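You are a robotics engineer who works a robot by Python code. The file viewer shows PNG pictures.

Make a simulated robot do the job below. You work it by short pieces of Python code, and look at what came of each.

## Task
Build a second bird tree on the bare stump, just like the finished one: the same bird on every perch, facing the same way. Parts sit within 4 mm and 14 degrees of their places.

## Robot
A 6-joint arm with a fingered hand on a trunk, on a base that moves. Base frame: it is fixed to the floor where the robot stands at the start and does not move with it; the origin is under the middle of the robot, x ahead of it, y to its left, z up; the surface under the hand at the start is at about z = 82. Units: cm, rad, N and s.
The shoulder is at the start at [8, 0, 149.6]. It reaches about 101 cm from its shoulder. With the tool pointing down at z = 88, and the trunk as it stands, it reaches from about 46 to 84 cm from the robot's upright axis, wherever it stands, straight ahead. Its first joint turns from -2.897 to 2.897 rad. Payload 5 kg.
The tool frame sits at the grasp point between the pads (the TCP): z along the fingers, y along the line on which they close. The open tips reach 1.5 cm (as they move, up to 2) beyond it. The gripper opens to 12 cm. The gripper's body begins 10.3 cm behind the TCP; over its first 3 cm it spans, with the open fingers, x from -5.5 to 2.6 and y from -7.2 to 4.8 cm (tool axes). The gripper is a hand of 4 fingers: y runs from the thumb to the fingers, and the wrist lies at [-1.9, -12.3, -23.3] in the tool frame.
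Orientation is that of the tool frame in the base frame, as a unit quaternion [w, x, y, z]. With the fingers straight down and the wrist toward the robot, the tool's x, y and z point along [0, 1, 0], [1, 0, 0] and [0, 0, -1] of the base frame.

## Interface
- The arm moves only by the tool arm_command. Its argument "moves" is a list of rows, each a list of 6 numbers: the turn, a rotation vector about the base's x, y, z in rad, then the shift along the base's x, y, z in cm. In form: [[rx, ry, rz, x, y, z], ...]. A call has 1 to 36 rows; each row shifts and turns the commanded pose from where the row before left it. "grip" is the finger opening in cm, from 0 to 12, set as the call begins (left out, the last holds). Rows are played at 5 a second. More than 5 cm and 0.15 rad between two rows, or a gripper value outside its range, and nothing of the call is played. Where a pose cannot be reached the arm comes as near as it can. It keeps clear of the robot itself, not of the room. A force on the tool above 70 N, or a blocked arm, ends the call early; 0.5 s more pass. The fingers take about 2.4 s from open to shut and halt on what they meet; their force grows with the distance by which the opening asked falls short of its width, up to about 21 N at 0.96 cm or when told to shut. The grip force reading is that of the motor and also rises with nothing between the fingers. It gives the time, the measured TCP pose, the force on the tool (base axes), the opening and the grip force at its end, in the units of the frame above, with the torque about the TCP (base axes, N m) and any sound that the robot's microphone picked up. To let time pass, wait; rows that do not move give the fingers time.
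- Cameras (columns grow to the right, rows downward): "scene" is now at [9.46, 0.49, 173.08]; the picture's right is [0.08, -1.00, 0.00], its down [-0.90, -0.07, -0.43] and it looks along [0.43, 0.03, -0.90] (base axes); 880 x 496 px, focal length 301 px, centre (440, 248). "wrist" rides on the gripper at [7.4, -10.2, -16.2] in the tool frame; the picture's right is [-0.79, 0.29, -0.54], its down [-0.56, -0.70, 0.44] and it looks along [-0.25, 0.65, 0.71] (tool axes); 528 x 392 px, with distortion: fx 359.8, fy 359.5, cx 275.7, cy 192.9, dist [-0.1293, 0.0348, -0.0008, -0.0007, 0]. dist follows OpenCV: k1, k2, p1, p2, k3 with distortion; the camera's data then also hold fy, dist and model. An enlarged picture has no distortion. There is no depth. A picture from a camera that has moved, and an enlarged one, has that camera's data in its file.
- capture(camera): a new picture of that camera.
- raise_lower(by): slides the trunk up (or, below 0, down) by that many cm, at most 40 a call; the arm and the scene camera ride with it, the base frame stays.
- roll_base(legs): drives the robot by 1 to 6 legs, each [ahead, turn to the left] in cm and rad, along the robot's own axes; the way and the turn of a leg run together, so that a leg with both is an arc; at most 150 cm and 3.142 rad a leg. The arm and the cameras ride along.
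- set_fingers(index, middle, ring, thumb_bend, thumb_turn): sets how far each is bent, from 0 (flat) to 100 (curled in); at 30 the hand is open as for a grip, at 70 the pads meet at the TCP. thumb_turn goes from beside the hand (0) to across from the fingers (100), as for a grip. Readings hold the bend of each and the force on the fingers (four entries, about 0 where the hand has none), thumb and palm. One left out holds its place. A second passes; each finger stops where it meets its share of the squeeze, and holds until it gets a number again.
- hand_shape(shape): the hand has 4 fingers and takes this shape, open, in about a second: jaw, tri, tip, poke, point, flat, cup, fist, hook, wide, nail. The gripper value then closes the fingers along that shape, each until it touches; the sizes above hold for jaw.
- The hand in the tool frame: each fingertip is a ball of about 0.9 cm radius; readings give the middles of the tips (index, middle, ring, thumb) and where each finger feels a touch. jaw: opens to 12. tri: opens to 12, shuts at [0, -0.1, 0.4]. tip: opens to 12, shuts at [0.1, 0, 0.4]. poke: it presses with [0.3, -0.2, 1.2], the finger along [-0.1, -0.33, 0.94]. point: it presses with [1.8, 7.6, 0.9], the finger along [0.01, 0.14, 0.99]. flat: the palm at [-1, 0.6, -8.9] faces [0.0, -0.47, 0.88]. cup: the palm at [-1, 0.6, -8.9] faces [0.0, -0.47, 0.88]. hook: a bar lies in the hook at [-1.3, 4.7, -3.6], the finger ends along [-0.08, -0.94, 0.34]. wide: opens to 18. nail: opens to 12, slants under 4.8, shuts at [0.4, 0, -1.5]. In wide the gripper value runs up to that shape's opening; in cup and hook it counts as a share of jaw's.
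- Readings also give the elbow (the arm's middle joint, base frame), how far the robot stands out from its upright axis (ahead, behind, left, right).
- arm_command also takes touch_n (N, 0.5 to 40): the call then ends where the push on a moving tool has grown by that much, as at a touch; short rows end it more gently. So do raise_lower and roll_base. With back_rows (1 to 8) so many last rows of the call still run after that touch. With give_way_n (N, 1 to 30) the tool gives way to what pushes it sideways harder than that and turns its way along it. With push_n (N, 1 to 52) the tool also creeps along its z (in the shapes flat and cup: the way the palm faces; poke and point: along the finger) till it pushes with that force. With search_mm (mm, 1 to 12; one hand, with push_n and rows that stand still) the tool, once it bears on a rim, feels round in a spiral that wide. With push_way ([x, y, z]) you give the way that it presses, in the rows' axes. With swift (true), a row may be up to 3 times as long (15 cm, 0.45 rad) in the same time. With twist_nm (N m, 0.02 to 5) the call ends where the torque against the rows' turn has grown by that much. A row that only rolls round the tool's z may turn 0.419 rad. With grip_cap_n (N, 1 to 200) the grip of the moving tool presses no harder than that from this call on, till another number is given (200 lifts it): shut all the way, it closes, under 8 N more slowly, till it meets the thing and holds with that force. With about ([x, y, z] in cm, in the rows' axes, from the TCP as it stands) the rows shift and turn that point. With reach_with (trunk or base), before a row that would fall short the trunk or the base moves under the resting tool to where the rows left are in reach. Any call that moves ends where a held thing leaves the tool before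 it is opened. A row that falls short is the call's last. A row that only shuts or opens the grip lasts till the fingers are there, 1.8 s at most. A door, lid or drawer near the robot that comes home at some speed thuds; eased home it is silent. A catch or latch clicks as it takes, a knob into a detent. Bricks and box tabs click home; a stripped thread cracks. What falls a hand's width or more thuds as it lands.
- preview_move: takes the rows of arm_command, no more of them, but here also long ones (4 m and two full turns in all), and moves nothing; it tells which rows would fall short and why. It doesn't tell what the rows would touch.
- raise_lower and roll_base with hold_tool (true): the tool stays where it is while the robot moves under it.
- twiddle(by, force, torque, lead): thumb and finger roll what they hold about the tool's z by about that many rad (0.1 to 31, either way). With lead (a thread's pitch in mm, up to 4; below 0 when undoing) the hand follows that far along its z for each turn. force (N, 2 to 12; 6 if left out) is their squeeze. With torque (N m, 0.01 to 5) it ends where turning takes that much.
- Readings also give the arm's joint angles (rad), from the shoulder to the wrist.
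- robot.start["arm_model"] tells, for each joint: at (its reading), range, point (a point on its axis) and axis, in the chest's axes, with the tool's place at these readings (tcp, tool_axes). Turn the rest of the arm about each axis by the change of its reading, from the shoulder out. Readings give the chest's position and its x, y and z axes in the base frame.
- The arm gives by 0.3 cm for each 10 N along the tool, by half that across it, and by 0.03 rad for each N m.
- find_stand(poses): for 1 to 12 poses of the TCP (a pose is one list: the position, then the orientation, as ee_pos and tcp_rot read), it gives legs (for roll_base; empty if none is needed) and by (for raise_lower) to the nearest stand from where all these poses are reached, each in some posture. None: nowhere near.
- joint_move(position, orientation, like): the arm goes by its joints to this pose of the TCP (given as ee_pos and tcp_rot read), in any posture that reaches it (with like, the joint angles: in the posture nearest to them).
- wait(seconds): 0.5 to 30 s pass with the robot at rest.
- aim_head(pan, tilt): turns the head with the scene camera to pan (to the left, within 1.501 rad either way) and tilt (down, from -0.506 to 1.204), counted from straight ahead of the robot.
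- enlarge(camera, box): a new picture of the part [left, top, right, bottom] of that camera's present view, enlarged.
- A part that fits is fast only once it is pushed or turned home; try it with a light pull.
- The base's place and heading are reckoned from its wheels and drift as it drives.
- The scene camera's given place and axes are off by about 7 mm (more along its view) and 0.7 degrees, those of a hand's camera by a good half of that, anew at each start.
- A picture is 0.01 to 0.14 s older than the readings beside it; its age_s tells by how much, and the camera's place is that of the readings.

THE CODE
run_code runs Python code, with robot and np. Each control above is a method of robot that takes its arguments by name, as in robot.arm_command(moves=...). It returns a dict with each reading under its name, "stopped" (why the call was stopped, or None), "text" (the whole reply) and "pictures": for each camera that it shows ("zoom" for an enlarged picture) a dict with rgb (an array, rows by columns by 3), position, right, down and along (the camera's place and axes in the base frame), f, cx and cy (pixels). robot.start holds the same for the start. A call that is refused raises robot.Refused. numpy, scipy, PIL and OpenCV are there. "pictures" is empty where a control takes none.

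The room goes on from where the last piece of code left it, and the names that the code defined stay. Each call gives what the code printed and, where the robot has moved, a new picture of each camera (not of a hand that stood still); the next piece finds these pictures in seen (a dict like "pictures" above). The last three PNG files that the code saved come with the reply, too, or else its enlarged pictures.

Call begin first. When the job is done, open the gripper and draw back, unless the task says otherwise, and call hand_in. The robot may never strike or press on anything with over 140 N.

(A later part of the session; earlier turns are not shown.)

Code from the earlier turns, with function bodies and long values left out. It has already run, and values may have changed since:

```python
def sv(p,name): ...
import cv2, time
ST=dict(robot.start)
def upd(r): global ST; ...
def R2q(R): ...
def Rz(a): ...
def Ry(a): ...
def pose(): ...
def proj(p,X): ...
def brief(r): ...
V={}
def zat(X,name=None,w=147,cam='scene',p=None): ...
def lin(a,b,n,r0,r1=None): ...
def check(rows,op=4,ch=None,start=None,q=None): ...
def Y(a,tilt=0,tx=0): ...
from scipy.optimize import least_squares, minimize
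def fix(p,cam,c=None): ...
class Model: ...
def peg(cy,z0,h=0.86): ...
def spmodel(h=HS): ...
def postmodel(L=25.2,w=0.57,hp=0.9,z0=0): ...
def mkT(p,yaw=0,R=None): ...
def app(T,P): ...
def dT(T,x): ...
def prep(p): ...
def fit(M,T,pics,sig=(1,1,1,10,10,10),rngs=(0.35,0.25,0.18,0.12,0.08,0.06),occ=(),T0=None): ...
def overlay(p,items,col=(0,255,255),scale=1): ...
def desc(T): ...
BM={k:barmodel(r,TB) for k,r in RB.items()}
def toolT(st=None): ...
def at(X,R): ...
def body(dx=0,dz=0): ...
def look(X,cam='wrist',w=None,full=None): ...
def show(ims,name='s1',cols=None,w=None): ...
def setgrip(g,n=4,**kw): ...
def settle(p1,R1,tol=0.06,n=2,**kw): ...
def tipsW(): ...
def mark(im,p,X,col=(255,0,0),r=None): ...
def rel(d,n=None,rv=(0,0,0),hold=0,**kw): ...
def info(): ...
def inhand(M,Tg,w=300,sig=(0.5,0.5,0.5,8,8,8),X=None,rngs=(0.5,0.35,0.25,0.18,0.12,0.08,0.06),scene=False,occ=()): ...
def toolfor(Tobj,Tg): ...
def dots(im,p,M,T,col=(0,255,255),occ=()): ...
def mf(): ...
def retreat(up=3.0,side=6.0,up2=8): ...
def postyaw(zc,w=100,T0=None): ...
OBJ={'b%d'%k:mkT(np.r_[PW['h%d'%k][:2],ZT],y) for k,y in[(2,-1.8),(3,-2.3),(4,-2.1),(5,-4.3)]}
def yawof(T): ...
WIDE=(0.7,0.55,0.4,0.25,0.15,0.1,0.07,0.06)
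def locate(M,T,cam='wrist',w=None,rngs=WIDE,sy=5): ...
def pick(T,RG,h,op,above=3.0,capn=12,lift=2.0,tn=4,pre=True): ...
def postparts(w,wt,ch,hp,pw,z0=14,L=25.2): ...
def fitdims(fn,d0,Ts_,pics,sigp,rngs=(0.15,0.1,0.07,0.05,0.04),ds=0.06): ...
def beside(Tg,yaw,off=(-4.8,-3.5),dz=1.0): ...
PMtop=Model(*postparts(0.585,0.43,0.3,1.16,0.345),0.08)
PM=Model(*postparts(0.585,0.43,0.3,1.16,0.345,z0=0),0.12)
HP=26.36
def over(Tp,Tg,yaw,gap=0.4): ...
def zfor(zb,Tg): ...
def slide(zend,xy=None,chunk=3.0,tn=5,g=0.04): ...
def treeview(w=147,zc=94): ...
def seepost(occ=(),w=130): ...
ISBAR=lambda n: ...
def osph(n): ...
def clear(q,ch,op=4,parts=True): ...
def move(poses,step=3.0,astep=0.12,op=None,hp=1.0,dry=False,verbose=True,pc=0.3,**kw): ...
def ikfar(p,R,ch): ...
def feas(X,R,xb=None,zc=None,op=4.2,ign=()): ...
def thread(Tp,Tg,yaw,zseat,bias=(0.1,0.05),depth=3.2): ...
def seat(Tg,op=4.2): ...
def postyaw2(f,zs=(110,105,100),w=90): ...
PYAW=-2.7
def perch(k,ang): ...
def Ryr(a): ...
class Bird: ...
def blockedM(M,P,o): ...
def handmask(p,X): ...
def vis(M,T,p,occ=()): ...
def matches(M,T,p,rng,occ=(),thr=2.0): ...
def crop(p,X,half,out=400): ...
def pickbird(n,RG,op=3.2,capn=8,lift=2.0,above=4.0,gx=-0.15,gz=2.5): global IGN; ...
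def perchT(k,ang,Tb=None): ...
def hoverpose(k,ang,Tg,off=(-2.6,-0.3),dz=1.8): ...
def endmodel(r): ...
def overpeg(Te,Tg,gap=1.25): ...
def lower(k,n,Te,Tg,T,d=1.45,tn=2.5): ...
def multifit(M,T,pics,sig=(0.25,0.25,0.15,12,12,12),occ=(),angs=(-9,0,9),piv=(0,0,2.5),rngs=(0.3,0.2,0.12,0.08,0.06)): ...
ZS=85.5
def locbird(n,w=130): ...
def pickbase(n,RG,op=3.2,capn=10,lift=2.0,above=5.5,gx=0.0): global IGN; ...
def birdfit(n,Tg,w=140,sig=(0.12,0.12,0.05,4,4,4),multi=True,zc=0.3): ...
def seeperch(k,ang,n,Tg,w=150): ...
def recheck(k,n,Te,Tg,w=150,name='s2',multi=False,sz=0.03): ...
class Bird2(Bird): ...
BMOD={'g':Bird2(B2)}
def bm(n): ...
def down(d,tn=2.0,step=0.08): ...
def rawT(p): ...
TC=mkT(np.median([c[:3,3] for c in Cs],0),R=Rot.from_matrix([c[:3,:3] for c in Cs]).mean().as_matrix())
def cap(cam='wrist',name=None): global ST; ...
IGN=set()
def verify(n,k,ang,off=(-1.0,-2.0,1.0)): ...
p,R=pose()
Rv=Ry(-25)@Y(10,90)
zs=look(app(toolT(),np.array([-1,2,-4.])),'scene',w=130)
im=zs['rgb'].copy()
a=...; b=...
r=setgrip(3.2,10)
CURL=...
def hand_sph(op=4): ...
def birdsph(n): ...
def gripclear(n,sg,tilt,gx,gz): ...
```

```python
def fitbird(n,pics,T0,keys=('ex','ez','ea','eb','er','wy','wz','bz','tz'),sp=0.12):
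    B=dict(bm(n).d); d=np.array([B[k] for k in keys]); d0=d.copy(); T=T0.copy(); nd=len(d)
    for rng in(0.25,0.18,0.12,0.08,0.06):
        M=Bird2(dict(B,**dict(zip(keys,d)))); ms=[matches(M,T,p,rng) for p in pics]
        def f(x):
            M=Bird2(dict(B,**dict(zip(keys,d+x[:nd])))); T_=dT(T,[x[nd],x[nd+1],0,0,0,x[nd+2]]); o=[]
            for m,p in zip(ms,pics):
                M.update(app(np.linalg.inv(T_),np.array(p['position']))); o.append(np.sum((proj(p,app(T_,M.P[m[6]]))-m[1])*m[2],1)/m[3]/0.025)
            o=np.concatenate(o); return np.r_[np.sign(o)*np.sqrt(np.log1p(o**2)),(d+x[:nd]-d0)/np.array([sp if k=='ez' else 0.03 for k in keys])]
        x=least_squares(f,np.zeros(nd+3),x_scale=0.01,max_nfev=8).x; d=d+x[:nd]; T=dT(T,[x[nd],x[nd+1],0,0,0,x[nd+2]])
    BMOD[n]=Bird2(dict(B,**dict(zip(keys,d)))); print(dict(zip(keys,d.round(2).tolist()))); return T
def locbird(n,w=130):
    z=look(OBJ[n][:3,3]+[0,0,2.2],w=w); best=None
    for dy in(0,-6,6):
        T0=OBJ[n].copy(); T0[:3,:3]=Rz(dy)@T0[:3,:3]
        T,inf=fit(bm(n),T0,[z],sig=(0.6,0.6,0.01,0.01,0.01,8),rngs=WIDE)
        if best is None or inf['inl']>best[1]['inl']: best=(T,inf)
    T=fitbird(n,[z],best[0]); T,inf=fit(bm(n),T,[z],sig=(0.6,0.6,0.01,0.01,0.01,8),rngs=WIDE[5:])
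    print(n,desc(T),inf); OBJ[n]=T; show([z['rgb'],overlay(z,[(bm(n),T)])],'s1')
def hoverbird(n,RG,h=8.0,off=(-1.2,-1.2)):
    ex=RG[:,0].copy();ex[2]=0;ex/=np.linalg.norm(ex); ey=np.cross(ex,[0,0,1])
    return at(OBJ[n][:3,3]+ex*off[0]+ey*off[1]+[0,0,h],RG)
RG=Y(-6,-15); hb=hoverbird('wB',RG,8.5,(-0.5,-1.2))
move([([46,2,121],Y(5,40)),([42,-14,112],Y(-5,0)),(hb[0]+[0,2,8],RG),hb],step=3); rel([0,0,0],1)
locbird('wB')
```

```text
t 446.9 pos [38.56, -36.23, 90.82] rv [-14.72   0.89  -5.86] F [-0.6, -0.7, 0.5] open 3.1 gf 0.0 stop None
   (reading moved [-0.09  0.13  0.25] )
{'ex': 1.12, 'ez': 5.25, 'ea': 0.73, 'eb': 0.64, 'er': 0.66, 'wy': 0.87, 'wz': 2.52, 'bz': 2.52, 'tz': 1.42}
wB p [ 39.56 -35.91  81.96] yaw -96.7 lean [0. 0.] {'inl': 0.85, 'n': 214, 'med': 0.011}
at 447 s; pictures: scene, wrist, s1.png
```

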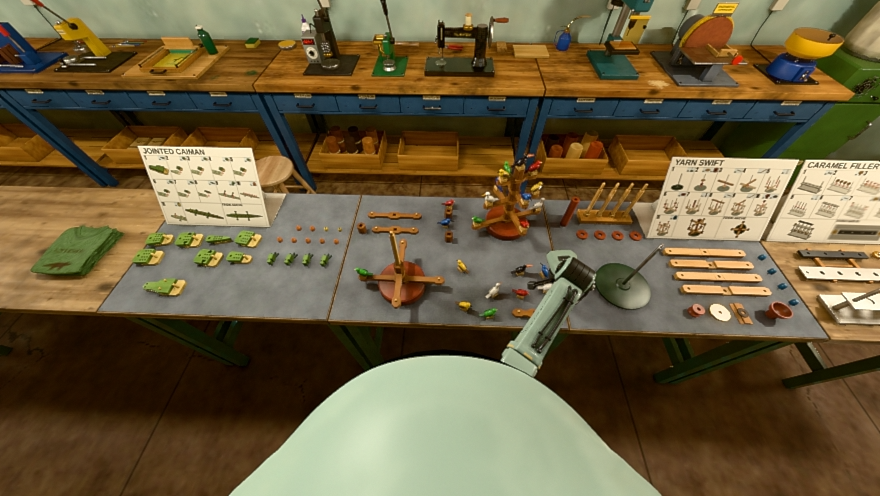

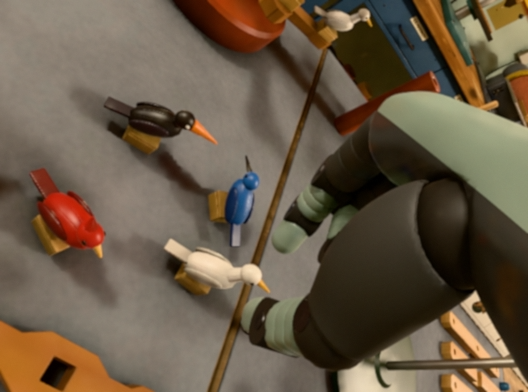

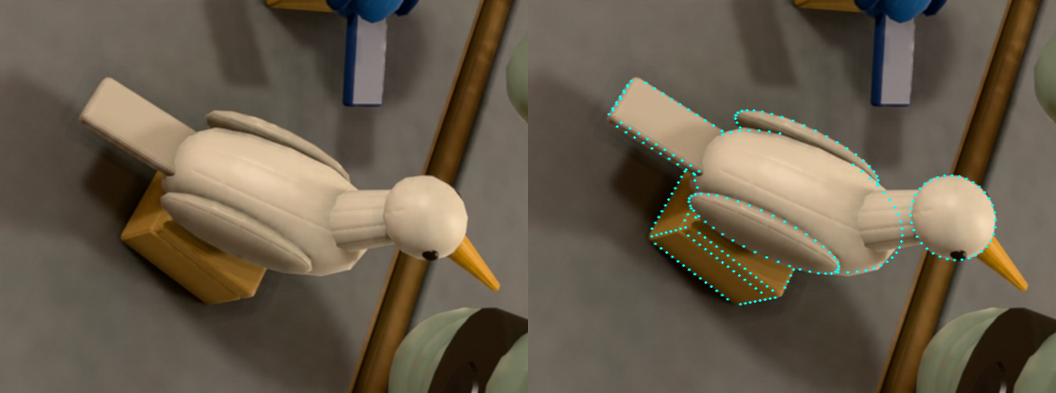

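```python
CP_=np.array(ST['ee_pos']); HIST=[]
def feed(p):
    global HIST
    HIST=[h for h in HIST if np.linalg.norm(h[0]-CP_)<7][-7:]; HIST.append((CP_.copy(),np.array(p)-CP_))
    w=np.array([np.exp(-np.linalg.norm(h[0]-CP_)/5) for h in HIST]); return CP_+(w[:,None]*np.array([h[1] for h in HIST])).sum(0)/w.sum()
def upd(r,d=None):
    global ST,CP_,HIST
    if 'ee_pos' in r:
        r=dict(r); r['raw_pos']=list(r['ee_pos'])
        if d is None or r.get('stopped'): HIST=[]; CP_=np.array(r['ee_pos'])
        else: CP_=CP_+d
        r['ee_pos']=feed(r['ee_pos']).round(3).tolist(); ST=r
    return r
def play(rows,**kw):
    out=None
    for i in range(0,len(rows),36):
        rr=rows[i:i+36]; out=upd(robot.arm_command(moves=rr,**kw),np.array(rr)[:,3:].sum(0))
        if out['stopped']: break
    return out
def setgrip(g,n=4,**kw): return play([[0]*6]*n,grip=g,**kw)
LASTRAW=None
def cap(cam='wrist',name=None):
    global ST,LASTRAW
    p=robot.capture(camera=cam)['pictures'][cam]
    if cam=='wrist':
        T=rawT(p)@np.linalg.inv(TC)
        if LASTRAW is None or np.linalg.norm(T[:3,3]-LASTRAW)>1e-3:
            LASTRAW=T[:3,3].copy()
            if np.linalg.norm(T[:3,3]-ST.get('raw_pos',ST['ee_pos']))>0.02: ST=dict(ST,ee_pos=feed(T[:3,3]).round(3).tolist())
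            ST=dict(ST,tcp_rot=R2q(T[:3,:3]))
        p['shift']=np.array(ST['ee_pos'])-T[:3,3]
    p['st']=ST
    if name: V[name]=p; sv(p,name+'.png')
    return p
def look(X,cam='wrist',w=None,full=None):
    f=full or cap(cam); sh=f.get('shift',np.zeros(3)); p=fix(f,cam); p['position']=p['position']+sh; w=w or (147 if cam=='scene' else 200)
    z=fix(zat(X,None,w,cam,p),cam); z['position']=z['position']+sh; z['st']=ST; return z
def wiggle(n=2):
    for i in range(n): rel([0,0,0.1],1); rel([0,0,-0.1],1,hold=1); cap()
def pickbird(n,RG,op=3.1,capn=9,lift=2.0,above=4.0,gx=-0.35,gz=2.53,pc=0.1):
    global IGN
    IGN={n}; T=OBJ[n]; G=app(T,np.array([gx,0,gz])); setgrip(op,3)
    a=at(G+[0,0,above],RG); move(a,step=1.5,verbose=False); rel([0,0,0],1); cap()
    a=at(G+[0,0,1.5],RG); r=move(a,step=0.6,touch_n=3,verbose=False,pc=pc)
    if r['stopped']: raise RuntimeError('touched early')
    cap(); a=at(G,RG); r=move(a,step=0.4,touch_n=3,verbose=False,pc=pc); cap(); brief(ST); print('   err',ST['ee_pos']-a[0])
    if r['stopped']: raise RuntimeError('touched early')
    r=setgrip(0,8,grip_cap_n=capn); cap(); brief(ST); info()
    Tg=np.linalg.inv(toolT())@T
    r=rel([0,0,lift],int(lift/0.5),hold=1); brief(r); info()
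    return Tg
wiggle(1); locbird('wB')
Tg=pickbird('wB',Y(yawof(OBJ['wB'])+90,-20)); print('Tg0',Tg[:3,3])
Tg,T,z=birdfit('wB',Tg,sig=(0.2,0.2,0.05,6,6,6))
show([z['rgb'],overlay(z,[(bm('wB'),T)])],'s2')
```

```text
{'ex': 1.11, 'ez': 5.2, 'ea': 0.73, 'eb': 0.64, 'er': 0.64, 'wy': 0.87, 'wz': 2.49, 'bz': 2.5, 'tz': 1.41}
wB p [ 39.53 -35.91  81.96] yaw -96.4 lean [0. 0.] {'inl': 0.87, 'n': 214, 'med': 0.009}
t 452.6 pos [39.631, -35.465, 84.879] rv [-20.13   1.07  -6.31] F [-0.3, 0.4, 0.0] open 3.06 gf 0.0 stop None
   err [ 0.04 -0.04  0.01]
t 455.1 pos [39.64, -35.484, 84.91] rv [-20.14   1.06  -6.31] F [0.7, 0.2, -0.4] open 1.26 gf 9.1 stop None
  tips [[0.2, 1.34, 0.52], [-0.03, -1.77, 0.39]] ff [8.4, 0.0, 0.0, 0.0, 8.3, 0.0] {'touch': [[0.0, 0.82, 0.45], None, None, [-0.21, -1.09, 0.51]]}
t 456.3 pos [39.624, -35.464, 86.903] rv [-20.13   1.06  -6.36] F [0.0, 0.0, -0.4] open 1.15 gf 8.9 stop None
  tips [[0.2, 1.34, 0.52], [-0.03, -1.77, 0.39]] ff [8.8, 0.0, 0.0, 0.1, 8.2, 0.0] {'touch': [[-0.01, 0.75, 0.52], None, None, [-0.16, -1.09, 0.57]]}
Tg0 [ 0.61 -0.06  2.92]
held p [ 39.54 -35.87  83.97] yaw -92.4 lean [-4.  -0.1] {'inl': 0.9, 'n': 132, 'med': 0.01} Tg [ 0.62 -0.03  2.91]
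at 456 s; pictures: scene, wrist, s1.png, s2.png
```

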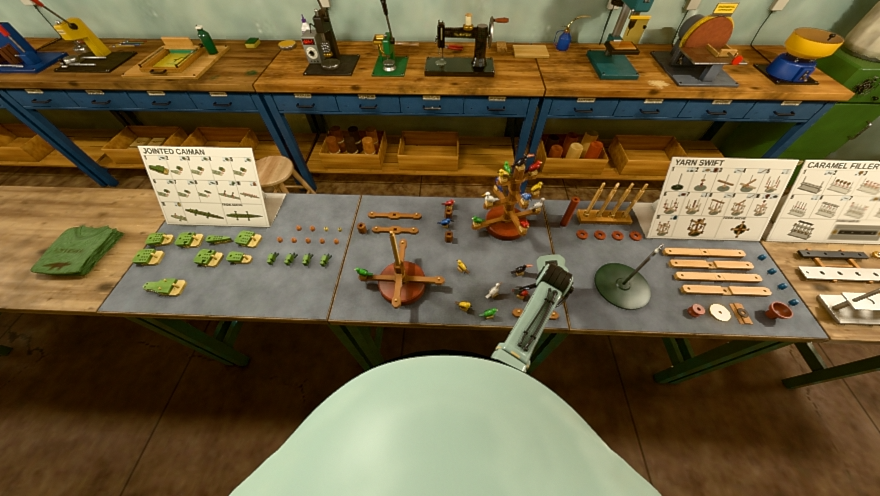

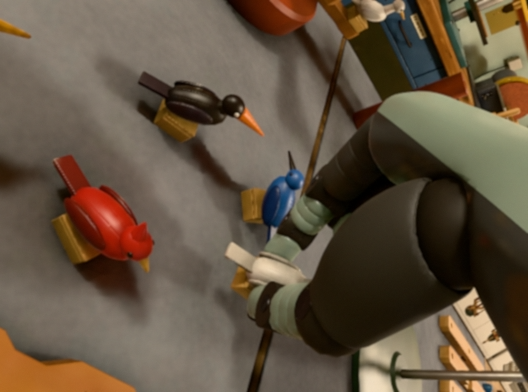

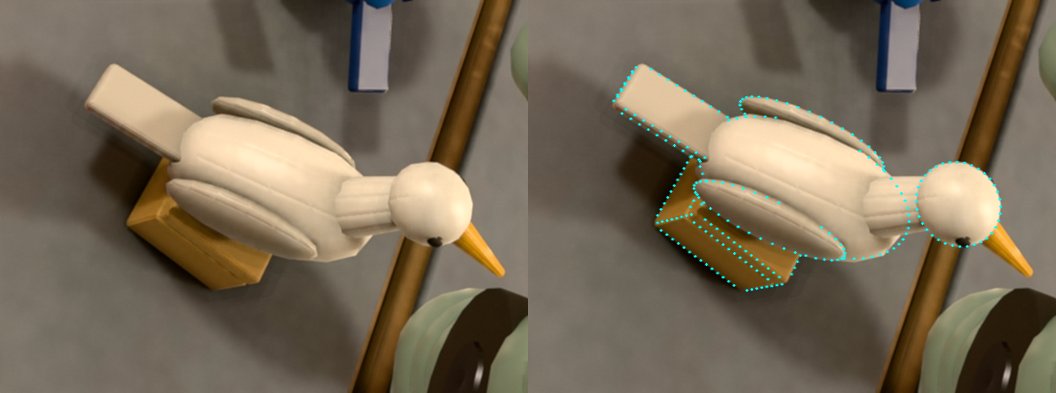

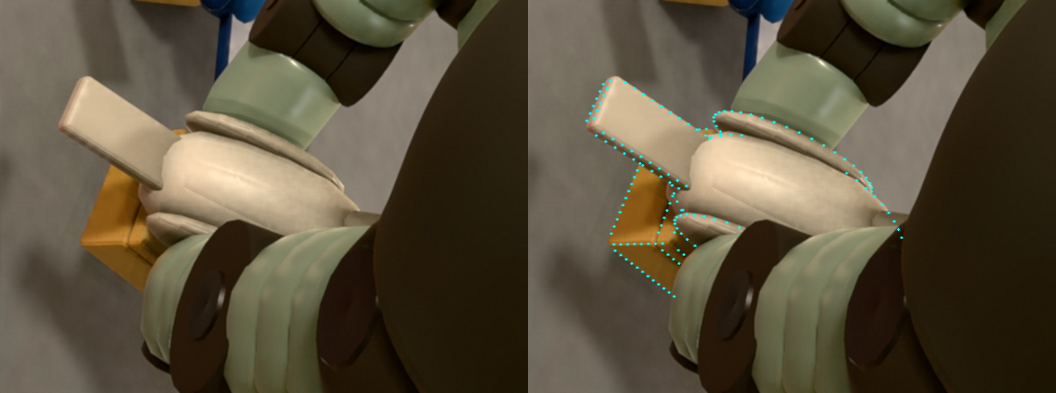

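```python
hp_=hoverpose(1,-90,Tg,off=(-3.0,-1.0),dz=1.9); p,R=pose()
move([(p+[0,0,10],R),(hp_[0]+[0,-3,6],hp_[1]),hp_],step=2.5); wiggle(2)
Tg,Te=seeperch(1,-90,'wB',Tg)
def overpeg(Te,Tg,gap=1.25):
    Tt=Te.copy(); Tt[2,3]+=gap; tp=toolfor(Tt,Tg); p,R=pose()
    move([(np.r_[tp[0][:2],max(p[2],tp[0][2])],tp[1]),tp],step=0.7,verbose=False,pc=0.0); rel([0,0,0],1); return tp
tp=overpeg(Te,Tg,gap=1.25); Tg,Te,T=recheck(1,'wB',Te,Tg)
```

```text
t 460.7 pos [40.21, -1.54, 91.65] rv [-20.39   5.22  -6.03] F [-1.2, -0.4, -0.1] open 1.34 gf 8.5 stop None
held p [40.03 -1.89 88.7 ] yaw -91.1 lean [-5.1 -1.9] {'inl': 0.85, 'n': 120, 'med': 0.012} Tg [0.71 0.1  2.88]
perch p [41.17  1.03 86.86] yaw -93.1 lean [-0.  0.] {'inl': 0.69, 'n': 201, 'med': 0.014} vs p [41.25  0.96 86.88] yaw -92.7 lean [ 0. -0.]
   free p [41.32  0.82 86.55] yaw -93.2 lean [-1.3  0.4] {'inl': 0.84, 'n': 249, 'med': 0.007}
held p [41.26  1.05 88.15] yaw -93.4 lean [-0.8 -0. ] {'inl': 0.76, 'n': 110, 'med': 0.016} Tg [0.71 0.13 2.88]
perch p [41.19  1.05 86.86] yaw -92.3 lean [-0.  0.] {'inl': 0.76, 'n': 128, 'med': 0.014} | bird-perch [ 0.07 -0.    1.29]
at 465 s; pictures: scene, wrist, s1.png, s2.png
```

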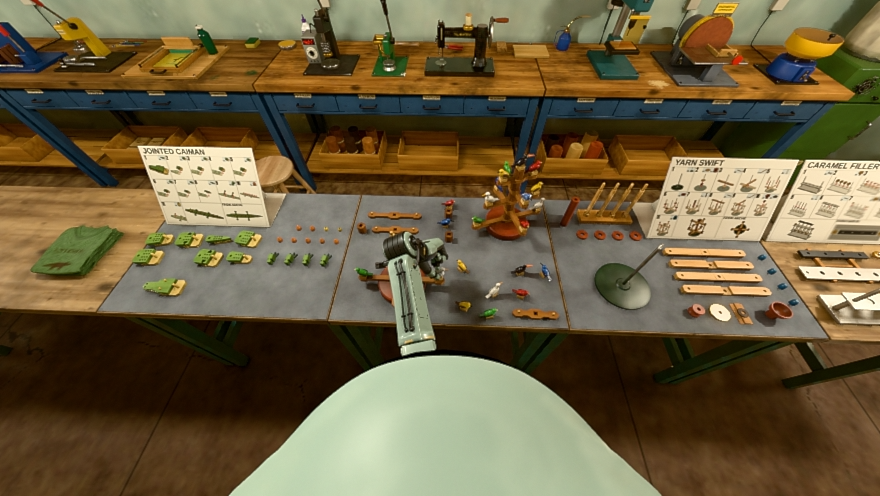

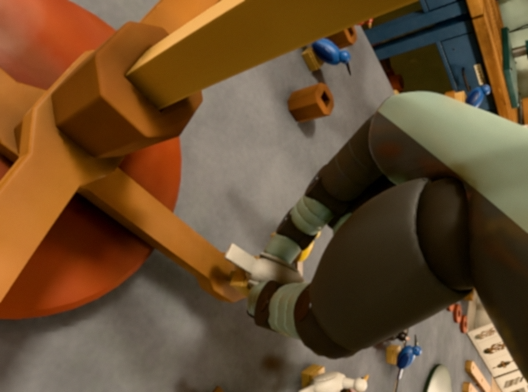

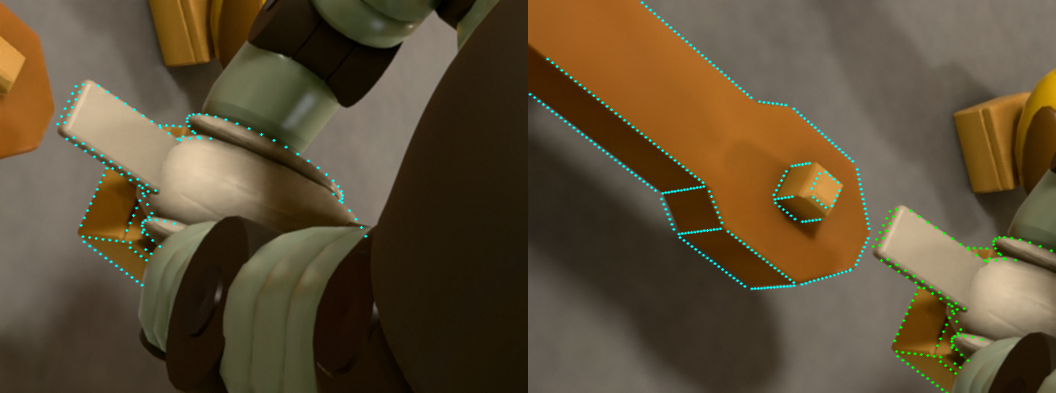

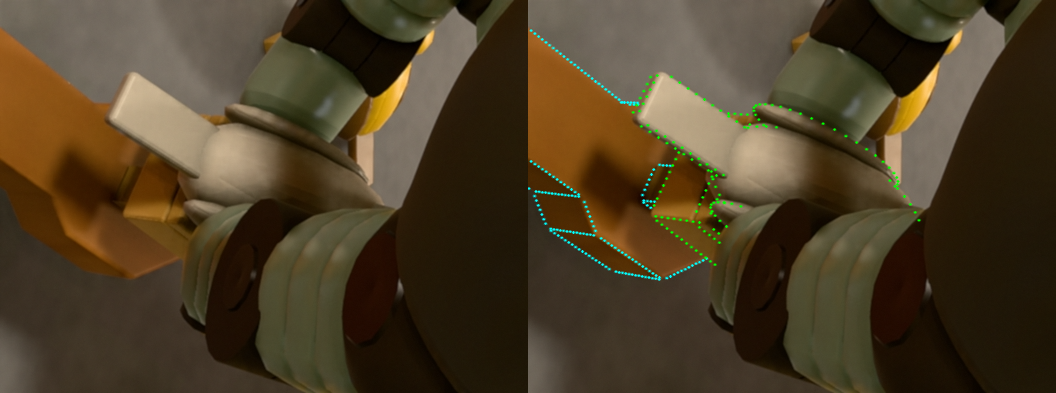

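```python
rel([-0.06,0,0],1); r=down(0.72); info()
Tg,Te2,T=recheck(1,'wB',Te,Tg,multi=True)
```

```text
t 467.3 pos [41.62, 1.49, 90.356] rv [-22.31  10.38  -7.11] F [-1.8, 0.9, 0.2] open 1.32 gf 8.5 stop None
  went 0.72 [-0.18  0.54  0.13]
  tips [[0.2, 1.34, 0.52], [-0.03, -1.63, 0.33]] ff [7.2, 0.0, 0.0, 0.0, 7.3, 0.0] {'touch': [[0.04, 0.76, 0.63], None, None, [-0.13, -1.03, 0.59]]}
held p [41.2   1.11 87.45] yaw -89.9 lean [ 0.4 -2.9] {'inl': 0.81, 'n': 118, 'med': 0.012} Tg [0.76 0.09 2.88]
perch p [41.27  0.97 86.85] yaw -92.0 lean [-0.  0.] {'inl': 0.73, 'n': 118, 'med': 0.011} | bird-perch [-0.07  0.13  0.6 ]
at 467 s; pictures: scene, wrist, s2.png
```

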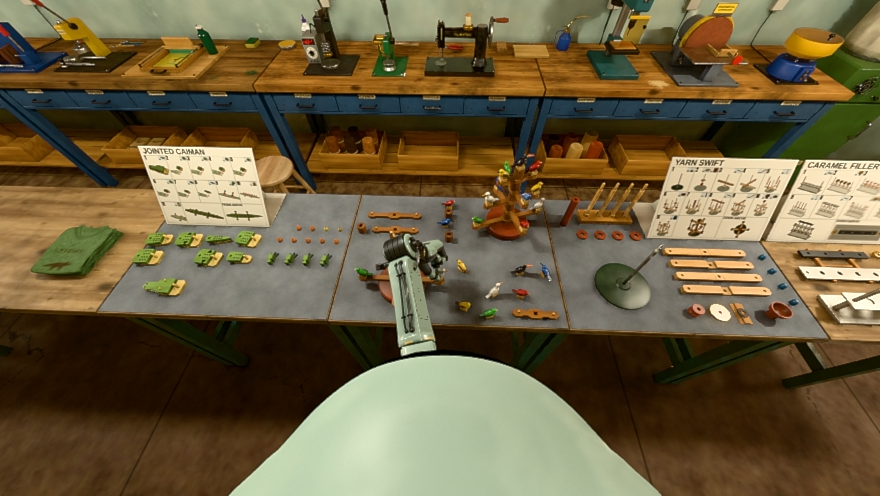

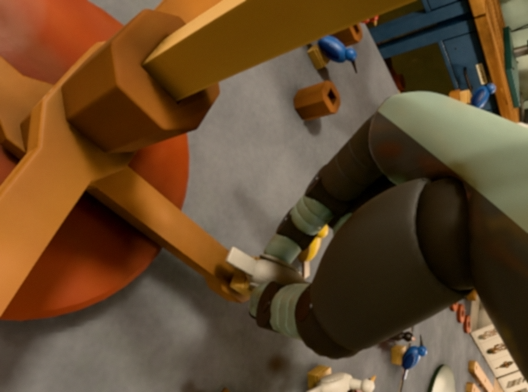

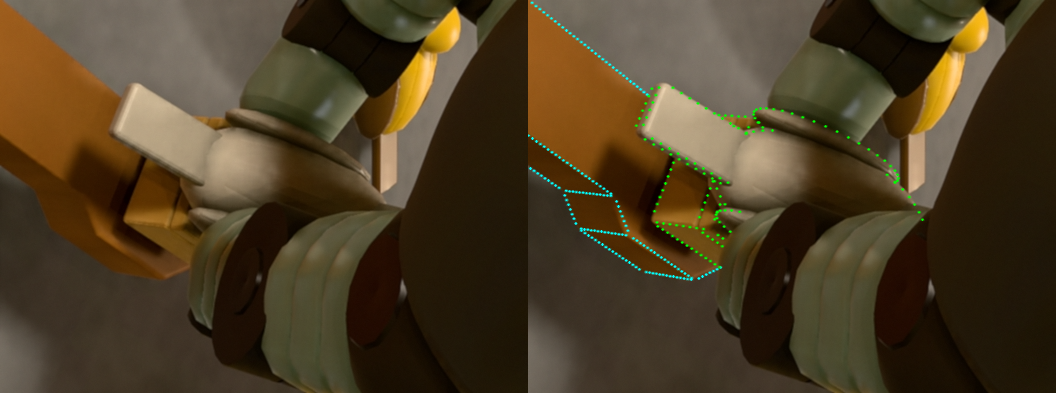

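```python
r=down(0.4); info()
if not r['stopped']: r=down(0.3)
Tg,Te2,T=recheck(1,'wB',Te,Tg,multi=True)
```

```text
t 468.9 pos [41.624, 1.478, 89.962] rv [-22.31  10.38  -7.11] F [0.2, 0.8, 0.7] open 1.3 gf 9.5 stop None
  went 0.41 [-0.49  0.26  0.76]
  tips [[0.2, 1.34, 0.52], [0.1, -1.72, 0.29]] ff [7.0, 0.0, 0.0, 0.0, 7.2, 0.1] {'touch': [[0.03, 0.76, 0.62], None, None, [0.0, -1.01, 0.67]]}
t 470.2 pos [41.59, 1.56, 89.85] rv [-22.39  10.46  -7.11] F [-0.5, -0.4, 2.6] open 1.26 gf 8.9 stop stopped in row 4: the force on the tool changed by as much as was asked; the commanded pose now lies on the row's line, as far along as the tool got
  went 0.11 [-0.5 -0.4  2.6]
held p [41.18  1.11 86.96] yaw -92.4 lean [-0.1 -0.3] {'inl': 0.84, 'n': 122, 'med': 0.012} Tg [0.67 0.12 2.9 ]
perch p [41.21  1.01 86.85] yaw -91.8 lean [-0.  0.] {'inl': 0.73, 'n': 121, 'med': 0.012} | bird-perch [-0.03  0.1   0.11]
at 470 s; pictures: scene, wrist, s2.png
```

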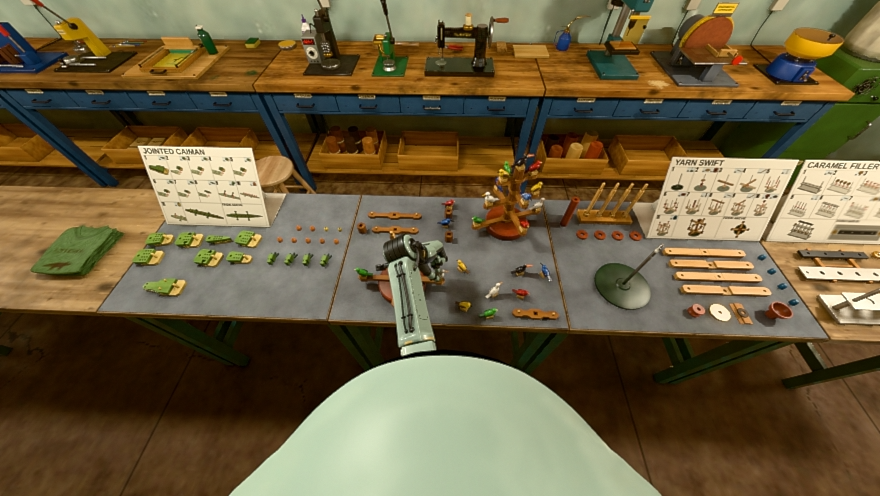

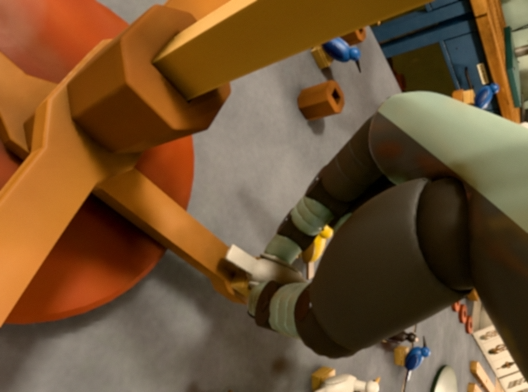

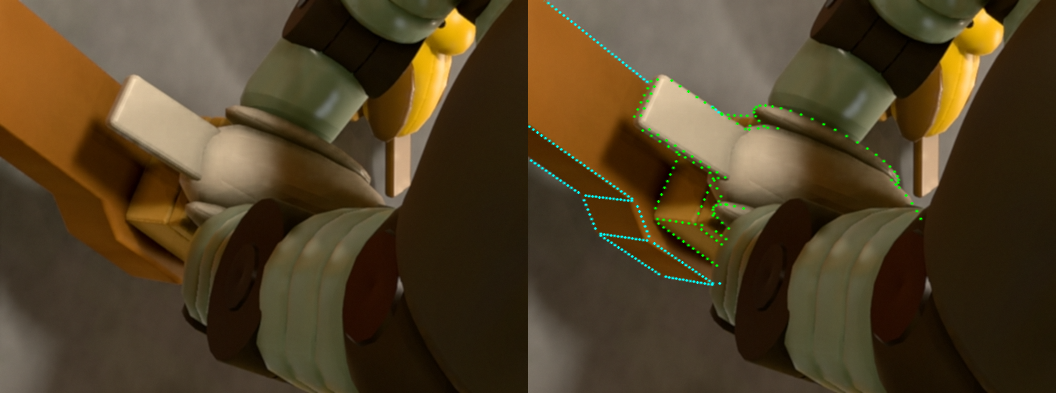

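```python
setgrip(3.3,6); p,R=pose()
move([(p+[-0.15,0,2.0],R),(p+[-0.4,-0.3,5.0],R)],step=0.8,pc=-1)
OBJ['wB']=perchT(1,-90); IGN=set()
verify('wB',1,-90,off=(-1.0,-1.5,0.5))
for xb,zc in[(-2,146),(-6,142),(-9,138)]:
    print(xb,zc,'b3',feas([73.85,19.3,83.05],Y(-2.3,30),xb,zc,4,['b3']),'| b4',feas([66.15,18.35,83.05],Y(-2.1,38),xb,zc,4,['b4']),'| sC',feas([73.9,-2.65,84.3],Y(-12.5,30),xb,zc,4,['sC']),'| sD',feas([62,-2.6,84.3],Y(-5.7,30),xb,zc,4,['sD']))
```

```text
t 474.3 pos [41.225, 1.203, 94.905] rv [-22.31  10.38  -7.27] F [0.7, 0.0, 0.4] open 3.28 gf 0.1 stop None
perch p [41.33  1.05 86.88] yaw -92.0 lean [-0.  0.] {'inl': 0.73, 'n': 122, 'med': 0.013}
bird  p [41.34  1.   86.88] yaw -92.5 lean [ 0.4 -0.8] {'inl': 0.85, 'n': 208, 'med': 0.013} | bird-perch [ 0.01 -0.05  0.  ]
-2 146 b3 mg 0.89 j2 0.49 arm_post 2.8 @b4 1.9 | b4 mg 1.19 j2 0.25 @b3 1.4 | sC mg 0.99 j2 0.45 tree -4.4 @rB -1.3 @bB -0.4 | sD mg 0.92 j2 0.17 tree -2.9 @bB 0.5
-6 142 b3 mg 0.82 j2 0.60 arm_post 2.6 @b4 1.9 | b4 mg 1.15 j2 0.35 @b3 1.4 @wB 2.7 | sC mg 0.93 j2 0.55 tree -4.4 @rB -1.3 @bB -0.4 | sD mg 0.87 j2 0.27 tree -2.9 @bB 0.5
-9 138 b3 mg 0.78 j2 0.68 arm_post 2.6 @b4 1.9 | b4 mg 1.09 j2 0.42 @b3 1.4 @wB 1.8 | sC mg 0.90 j2 0.64 tree -4.4 @rB -1.3 @bB -0.4 | sD mg 0.82 j2 0.35 tree -2.9 @bB 0.5
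at 476 s; pictures: scene, wrist, s2.png
```

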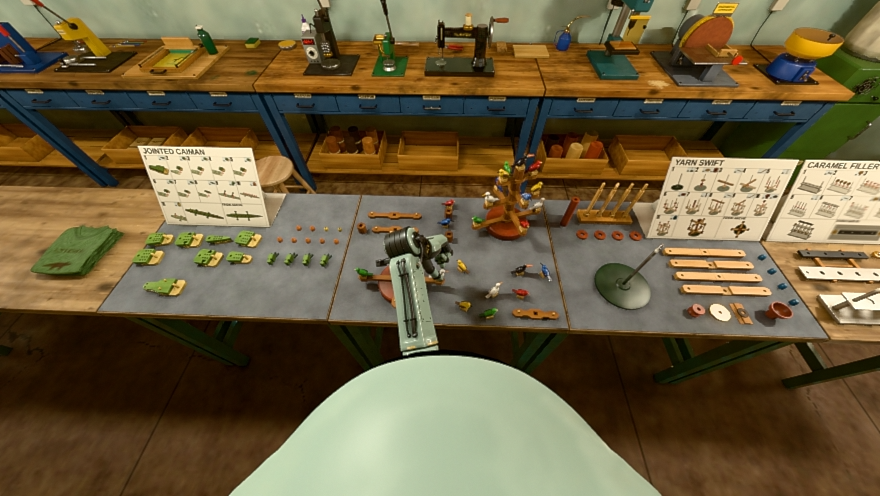

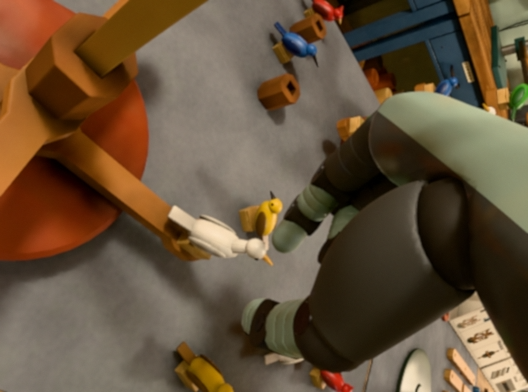

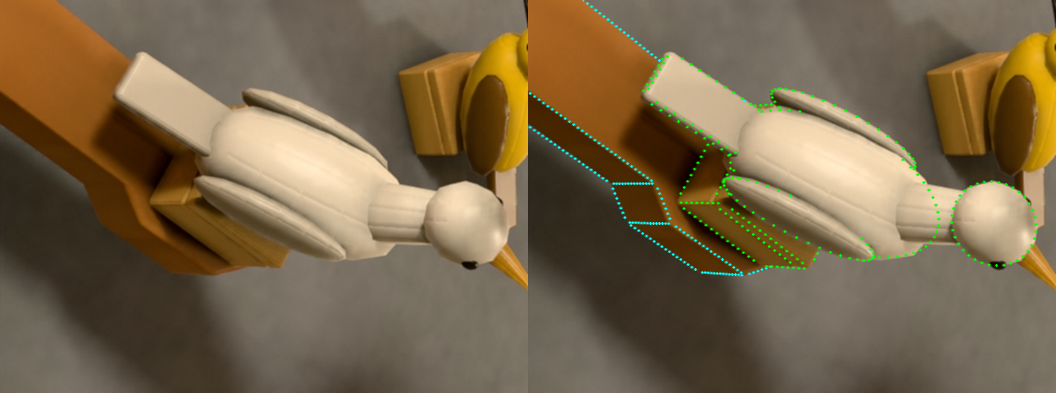

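```python
p,R=pose(); R3=Y(-2.3,30)
move([(p+[1,-5,8],R),([48,-8,112],Y(-3,5)),([56,8,119],R3)],step=3)
body(dx=17); body(dz=-4); setgrip(4.0)
move([([73,18,108],R3),at([73.0,18.8,87.2],R3)],step=2.5); wiggle(1)
T,z=locate(BM[3],OBJ['b3'],w=300); OBJ['b3']=T
zs=look([56,12,95],'scene',w=200)
show([overlay(z,[(BM[3],T)])],'s1'); show([overlay(zs,[(BM[3],T)])],'s2')
```

```text
t 479.3 pos [56.15, 8.02, 118.96] rv [29.99 -0.49 -2.13] F [0.4, 0.3, -0.6] open 3.28 gf 0.0 stop None
t 481.4 pos [72.8, 8.01, 119.04] rv [29.99 -0.49 -2.13] F [0.0, 0.3, -0.6] open 3.28 gf 0.0 stop None
  base [-2.73, -0.2, -0.001] [-2.96, -0.11, 149.84]
t 482.6 pos [72.87, 7.92, 115.04] rv [29.99 -0.66 -2.13] F [-1.2, -0.8, 1.2] open 3.28 gf 0.0 stop None
  base [-2.74, -0.2, -0.001] [-2.94, -0.16, 145.87]
t 487.0 pos [73.06, 18.59, 87.58] rv [29.99 -0.66 -2.29] F [-0.2, -0.6, 0.5] open 3.82 gf 0.1 stop None
wrist p [73.51 19.51 81.96] yaw -2.6 lean [0. 0.] {'inl': 0.74, 'n': 230, 'med': 0.015}
at 488 s; pictures: scene, wrist, s1.png, s2.png
```

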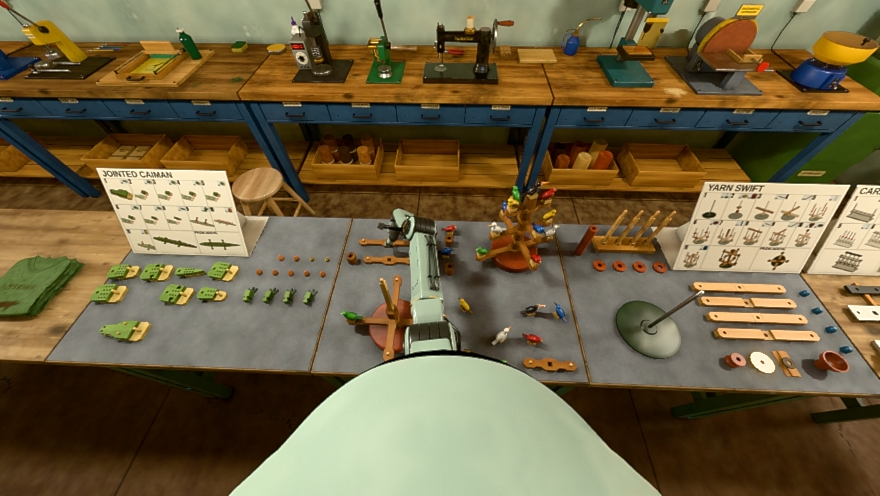

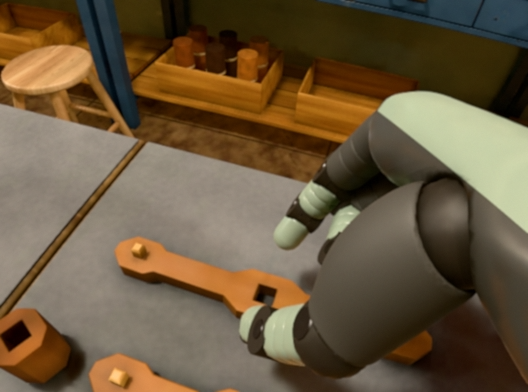

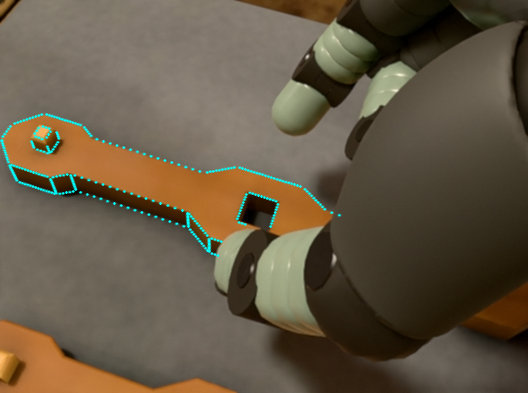

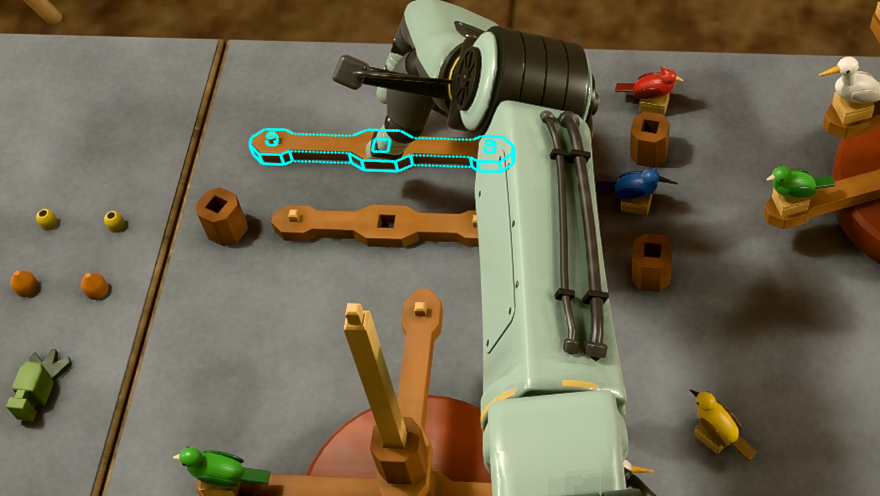

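```python
IGN={'b3'}
T=OBJ['b3'].copy(); T[0,3]+=0.1
Tg=pick(T,Y(-2.6,30),1.08,4.0,above=2.5,lift=2.5,tn=3)
BRS=dict(sig=(0.3,0.3,0.15,3,3,4),rngs=WIDE[2:])
Tg,T,pics=inhand(BM[3],Tg,**BRS)
p,R=pose(); move((p+[-1,-3,20],R),step=2); body(dz=10); body(dx=-14)
beside(Tg,PYAW,off=(-4.6,-3.5),dz=0.7); wiggle(1)
Tg,T,pics=inhand(BM[3],Tg,**BRS)
Tp,z=seepost([(BM[3],T)])
show([overlay(pics[1],[(BM[3],T)]),overlay(z,[(PMtop,Tp),(BM[3],T)])],'s1')
```

```text
t 491.6 pos [73.76, 19.4, 83.65] rv [30.09 -0.74 -2.71] F [-0.3, -0.1, 0.8] open 3.81 gf 0.0 stop stopped in row 6: the force on the tool changed by as much as was asked; the commanded pose now lies on the row's line, as far along as the tool got
t 494.1 pos [73.77, 19.4, 83.65] rv [30.09 -0.74 -2.71] F [-0.3, -0.9, 1.2] open 2.54 gf 5.6 stop None
  tips [[0.1, 2.03, 0.55], [0.04, -2.56, 0.39]] ff [4.8, 0.0, 0.0, 0.0, 5.5, 0.0] {'touch': [[0.1, 1.52, 0.5], None, None, [-0.05, -1.94, 0.49]]}
t 495.5 pos [73.806, 19.386, 86.164] rv [30.09 -0.74 -2.71] F [-0.7, -0.4, 0.3] open 2.55 gf 5.0 stop None
  tips [[0.1, 2.03, 0.55], [0.04, -2.56, 0.39]] ff [4.9, 0.1, 0.0, 0.0, 4.9, 0.0] {'touch': [[0.14, 1.48, 0.51], None, None, [0.04, -1.81, 0.41]]}
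held p [73.64 19.63 84.35] yaw -2.1 lean [ 0.  -0.7] {'inl': 0.64, 'n': 361, 'med': 0.019}
t 498.2 pos [72.86, 16.32, 106.22] rv [29.99 -0.82 -2.79] F [0.7, -0.7, 1.0] open 2.84 gf 5.3 stop None
t 499.9 pos [72.94, 16.31, 116.13] rv [29.91 -0.9  -2.79] F [0.0, -0.2, -0.1] open 2.84 gf 5.9 stop None
  base [-2.74, -0.2, -0.001] [-2.84, -0.03, 155.86]
t 501.7 pos [58.91, 16.38, 116.32] rv [29.99 -0.98 -2.79] F [0.2, 0.1, -0.6] open 2.84 gf 4.8 stop None
  base [-16.74, 0.17, -0.002] [-16.94, -0.1, 155.93]
t 504.5 pos [37.48, 9.76, 114.16] rv [29.42 -0.74 -3.36] F [0.1, 1.1, -0.1] open 2.46 gf 5.5 stop None
held p [ 37.43  10.19 112.53] yaw -2.1 lean [-0.7 -1.3] {'inl': 0.61, 'n': 338, 'med': 0.021}
post p [41.43 13.71 85.47] yaw -2.7 lean [-0.  0.] {'inl': 0.81, 'n': 69, 'med': 0.01}
at 506 s; pictures: scene, wrist, s1.png
```

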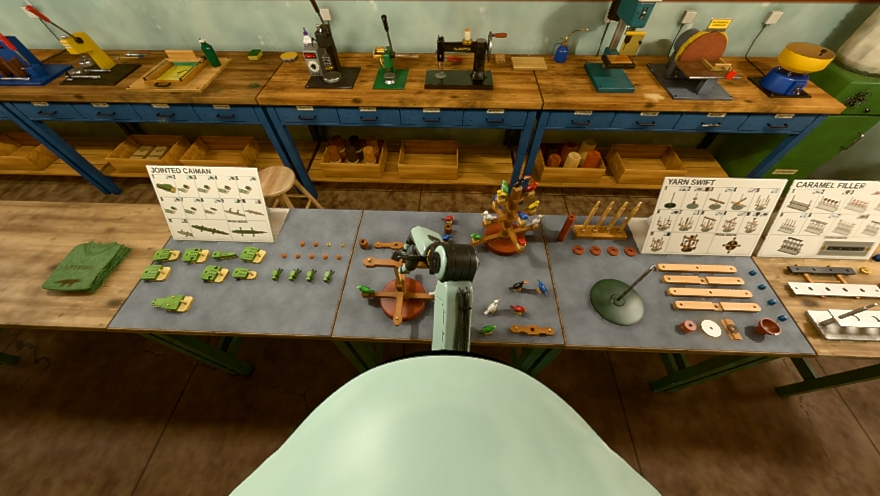

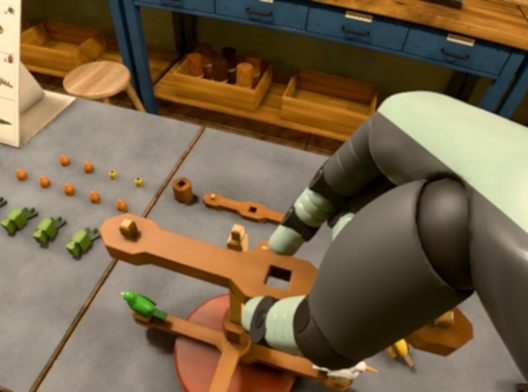

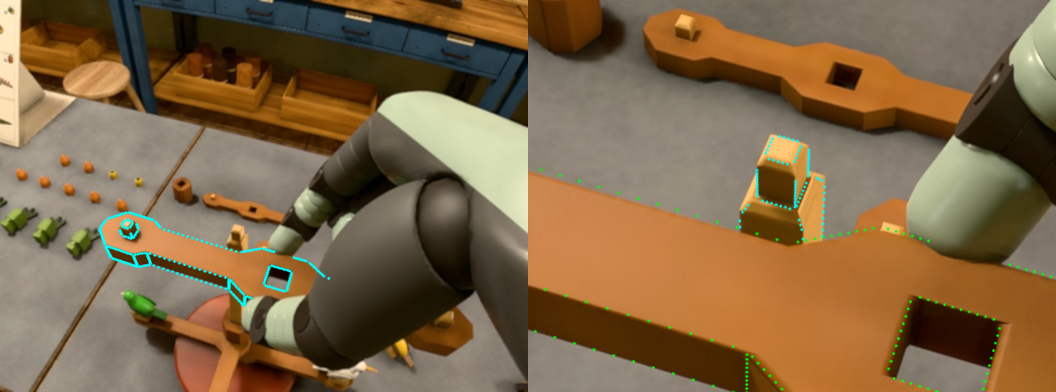

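```python
def over(Tp,Tg,yaw,gap=0.4):
    tp=toolfor(mkT(np.r_[Tp[:2,3],Tp[2,3]+HP+gap],yaw),Tg); p,R=pose(); zz=max(p[2],tp[0][2]+0.4)
    move([(np.r_[p[:2],zz],R),(np.r_[tp[0][:2],zz],tp[1]),tp],step=1,hp=-2,verbose=False); rel([0,0,0],1); cap(); brief(ST); print('   err',ST['ee_pos']-tp[0]); return tp
def peek(k,Tg,Tp):
    Tg,T,pics=inhand(BM[k],Tg,sig=(0.2,0.2,0.1,3,3,4),rngs=WIDE[3:])
    z=look(T[:3,3]+[0,0,1],w=90)
    e,s_=peg(0,25.2,1.16); PT=Model([x for x in e if min(x[0][2],x[1][2])>26.3],s_,0.04)
    Tq,inf=fit(PT,Tp,[z],sig=(0.25,0.25,0.01,0.01,0.01,0.01),rngs=(0.3,0.2,0.12,0.08,0.05)); print('peg',desc(Tq),inf,'| post-bar',Tq[:2,3]-T[:2,3])
    show([z['rgb'],dots(overlay(z,[(BM[k],T)]),z,PT,Tq,(255,0,255))],'s2'); return Tg,T,Tq
Tq=Tp.copy(); Tq[:2,3]+=[0.08,0.03]
tp=over(Tq,Tg,PYAW,gap=0.5)
r=rel([0,0,-1.4],5,hold=1,touch_n=3); brief(r)
Tg,T,Tq=peek(3,Tg,Tp)
```

```text
t 508.4 pos [41.585, 13.623, 114.267] rv [28.44 -0.1  -3.96] F [0.4, -0.2, -0.4] open 2.45 gf 6.0 stop None
   err [-0.04  0.1   0.06]
t 510.3 pos [41.592, 13.635, 112.872] rv [28.49 -0.33 -3.93] F [1.6, -0.7, 0.1] open 2.44 gf 5.6 stop None
held p [ 41.55  13.78 110.93] yaw -1.9 lean [-1.9  1.5] {'inl': 0.51, 'n': 289, 'med': 0.022}
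peg p [41.39 13.79 85.47] yaw -2.7 lean [-0.  0.] {'inl': 0.65, 'n': 26, 'med': 0.007} | post-bar [-0.16  0.01]
at 510 s; pictures: scene, wrist, s2.png
```

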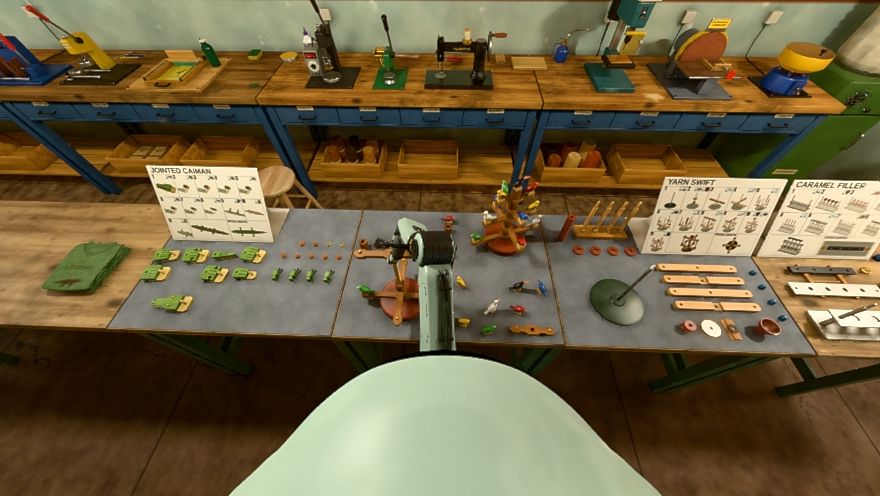

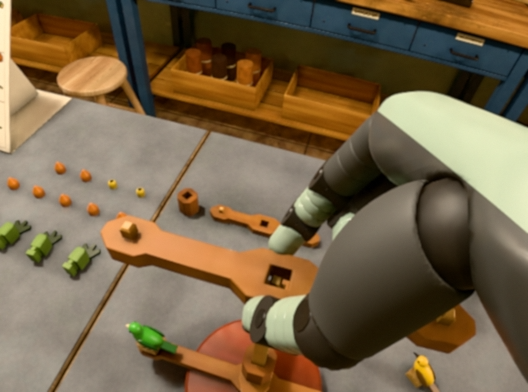

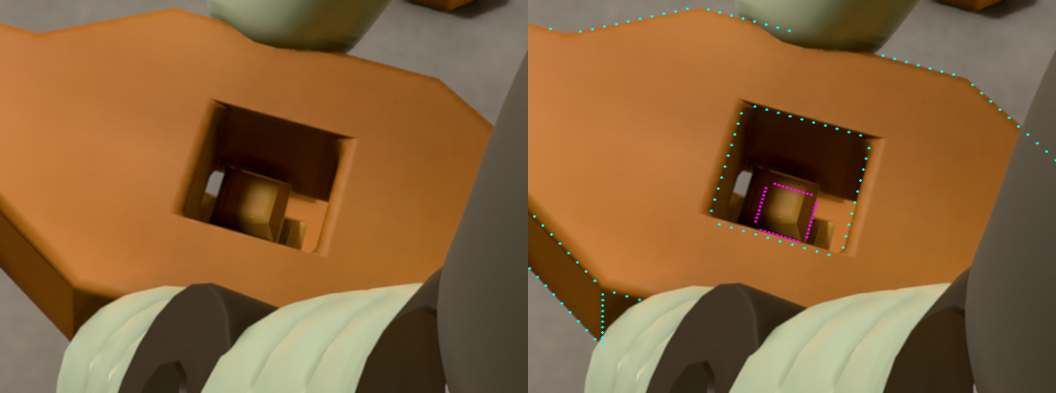

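```python
def slide(zend,xy=None,chunk=2.5,tn=5,g=0.05):
    F=mf() if 'mean force' in ST else np.zeros(3)
    while ST['ee_pos'][2]>zend+0.15:
        p,R=pose(); dz=min(chunk,p[2]-zend); d=np.clip(np.where(abs(F[:2])>0.6,F[:2]*g,0),-0.15,0.15)
        rows=[[0,0,0,float(d[0]),float(d[1]),-dz/6]]+[[0,0,0,0,0,-dz/6]]*5+[[0]*6]*4
        m,e,q=check(rows); assert e<3e-3 and m['arm_post']>1.5 and min([v for k,v in m.items() if k[0]=='@' and not ISBAR(k[1:]) and k[1]!='s']+[9])>0.5,(m,e)
        r=play(rows,touch_n=tn); F=mf(); print(r['ee_pos'],F,r['finger forces'][0],r['finger forces'][4],r['opening'],(r['stopped'] or '')[:40])
        if r['stopped']: return False
    return True
r=rel([-0.04,0.04,0],1); r=rel([0,0,-2.0],8,hold=4,touch_n=4); brief(r); print(mf()); info()
Tg2,T,pics=inhand(BM[3],Tg,sig=(0.2,0.2,0.2,3,3,4),rngs=WIDE[3:])
z=look(T[:3,3]+[0,0,1],w=90); show([z['rgb']],'s2')
if not r['stopped'] and T[2,3]<109.6:
    ok=slide(zfor(ZS+10+0.7,Tg)); info()
    if ok:
        T=toolT()@Tg2; T,inf=fit(BM[3],T,[look(T[:3,3],w=400)],sig=(0.1,0.1,0.1,1,1,4),rngs=WIDE[3:],occ=[(PM,mkT(T[:3,3]*[1,1,0]+[0,0,85.48],PYAW))]); print(desc(T),inf)
```

```text
t 512.5 pos [41.65, 13.66, 112.14] rv [28.49 -0.33 -3.93] F [2.7, 0.1, 1.2] open 2.63 gf 12.0 stop stopped in row 5: the force on the tool changed by as much as was asked; the commanded pose now lies on the row's line, as far along as the tool got
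[2.7 0.1 1.2]
  tips [[0.11, 2.12, 0.48], [0.16, -2.4, 0.21]] ff [13.1, 0.0, 0.1, 0.0, 10.2, 0.0] {'touch': [[0.1, 1.48, 0.54], None, None, [0.11, -1.76, 0.23]]}
held p [ 41.65  13.79 110.13] yaw -2.3 lean [-2.2  0.6] {'inl': 0.52, 'n': 285, 'med': 0.025}
at 513 s; pictures: scene, wrist, s2.png
```

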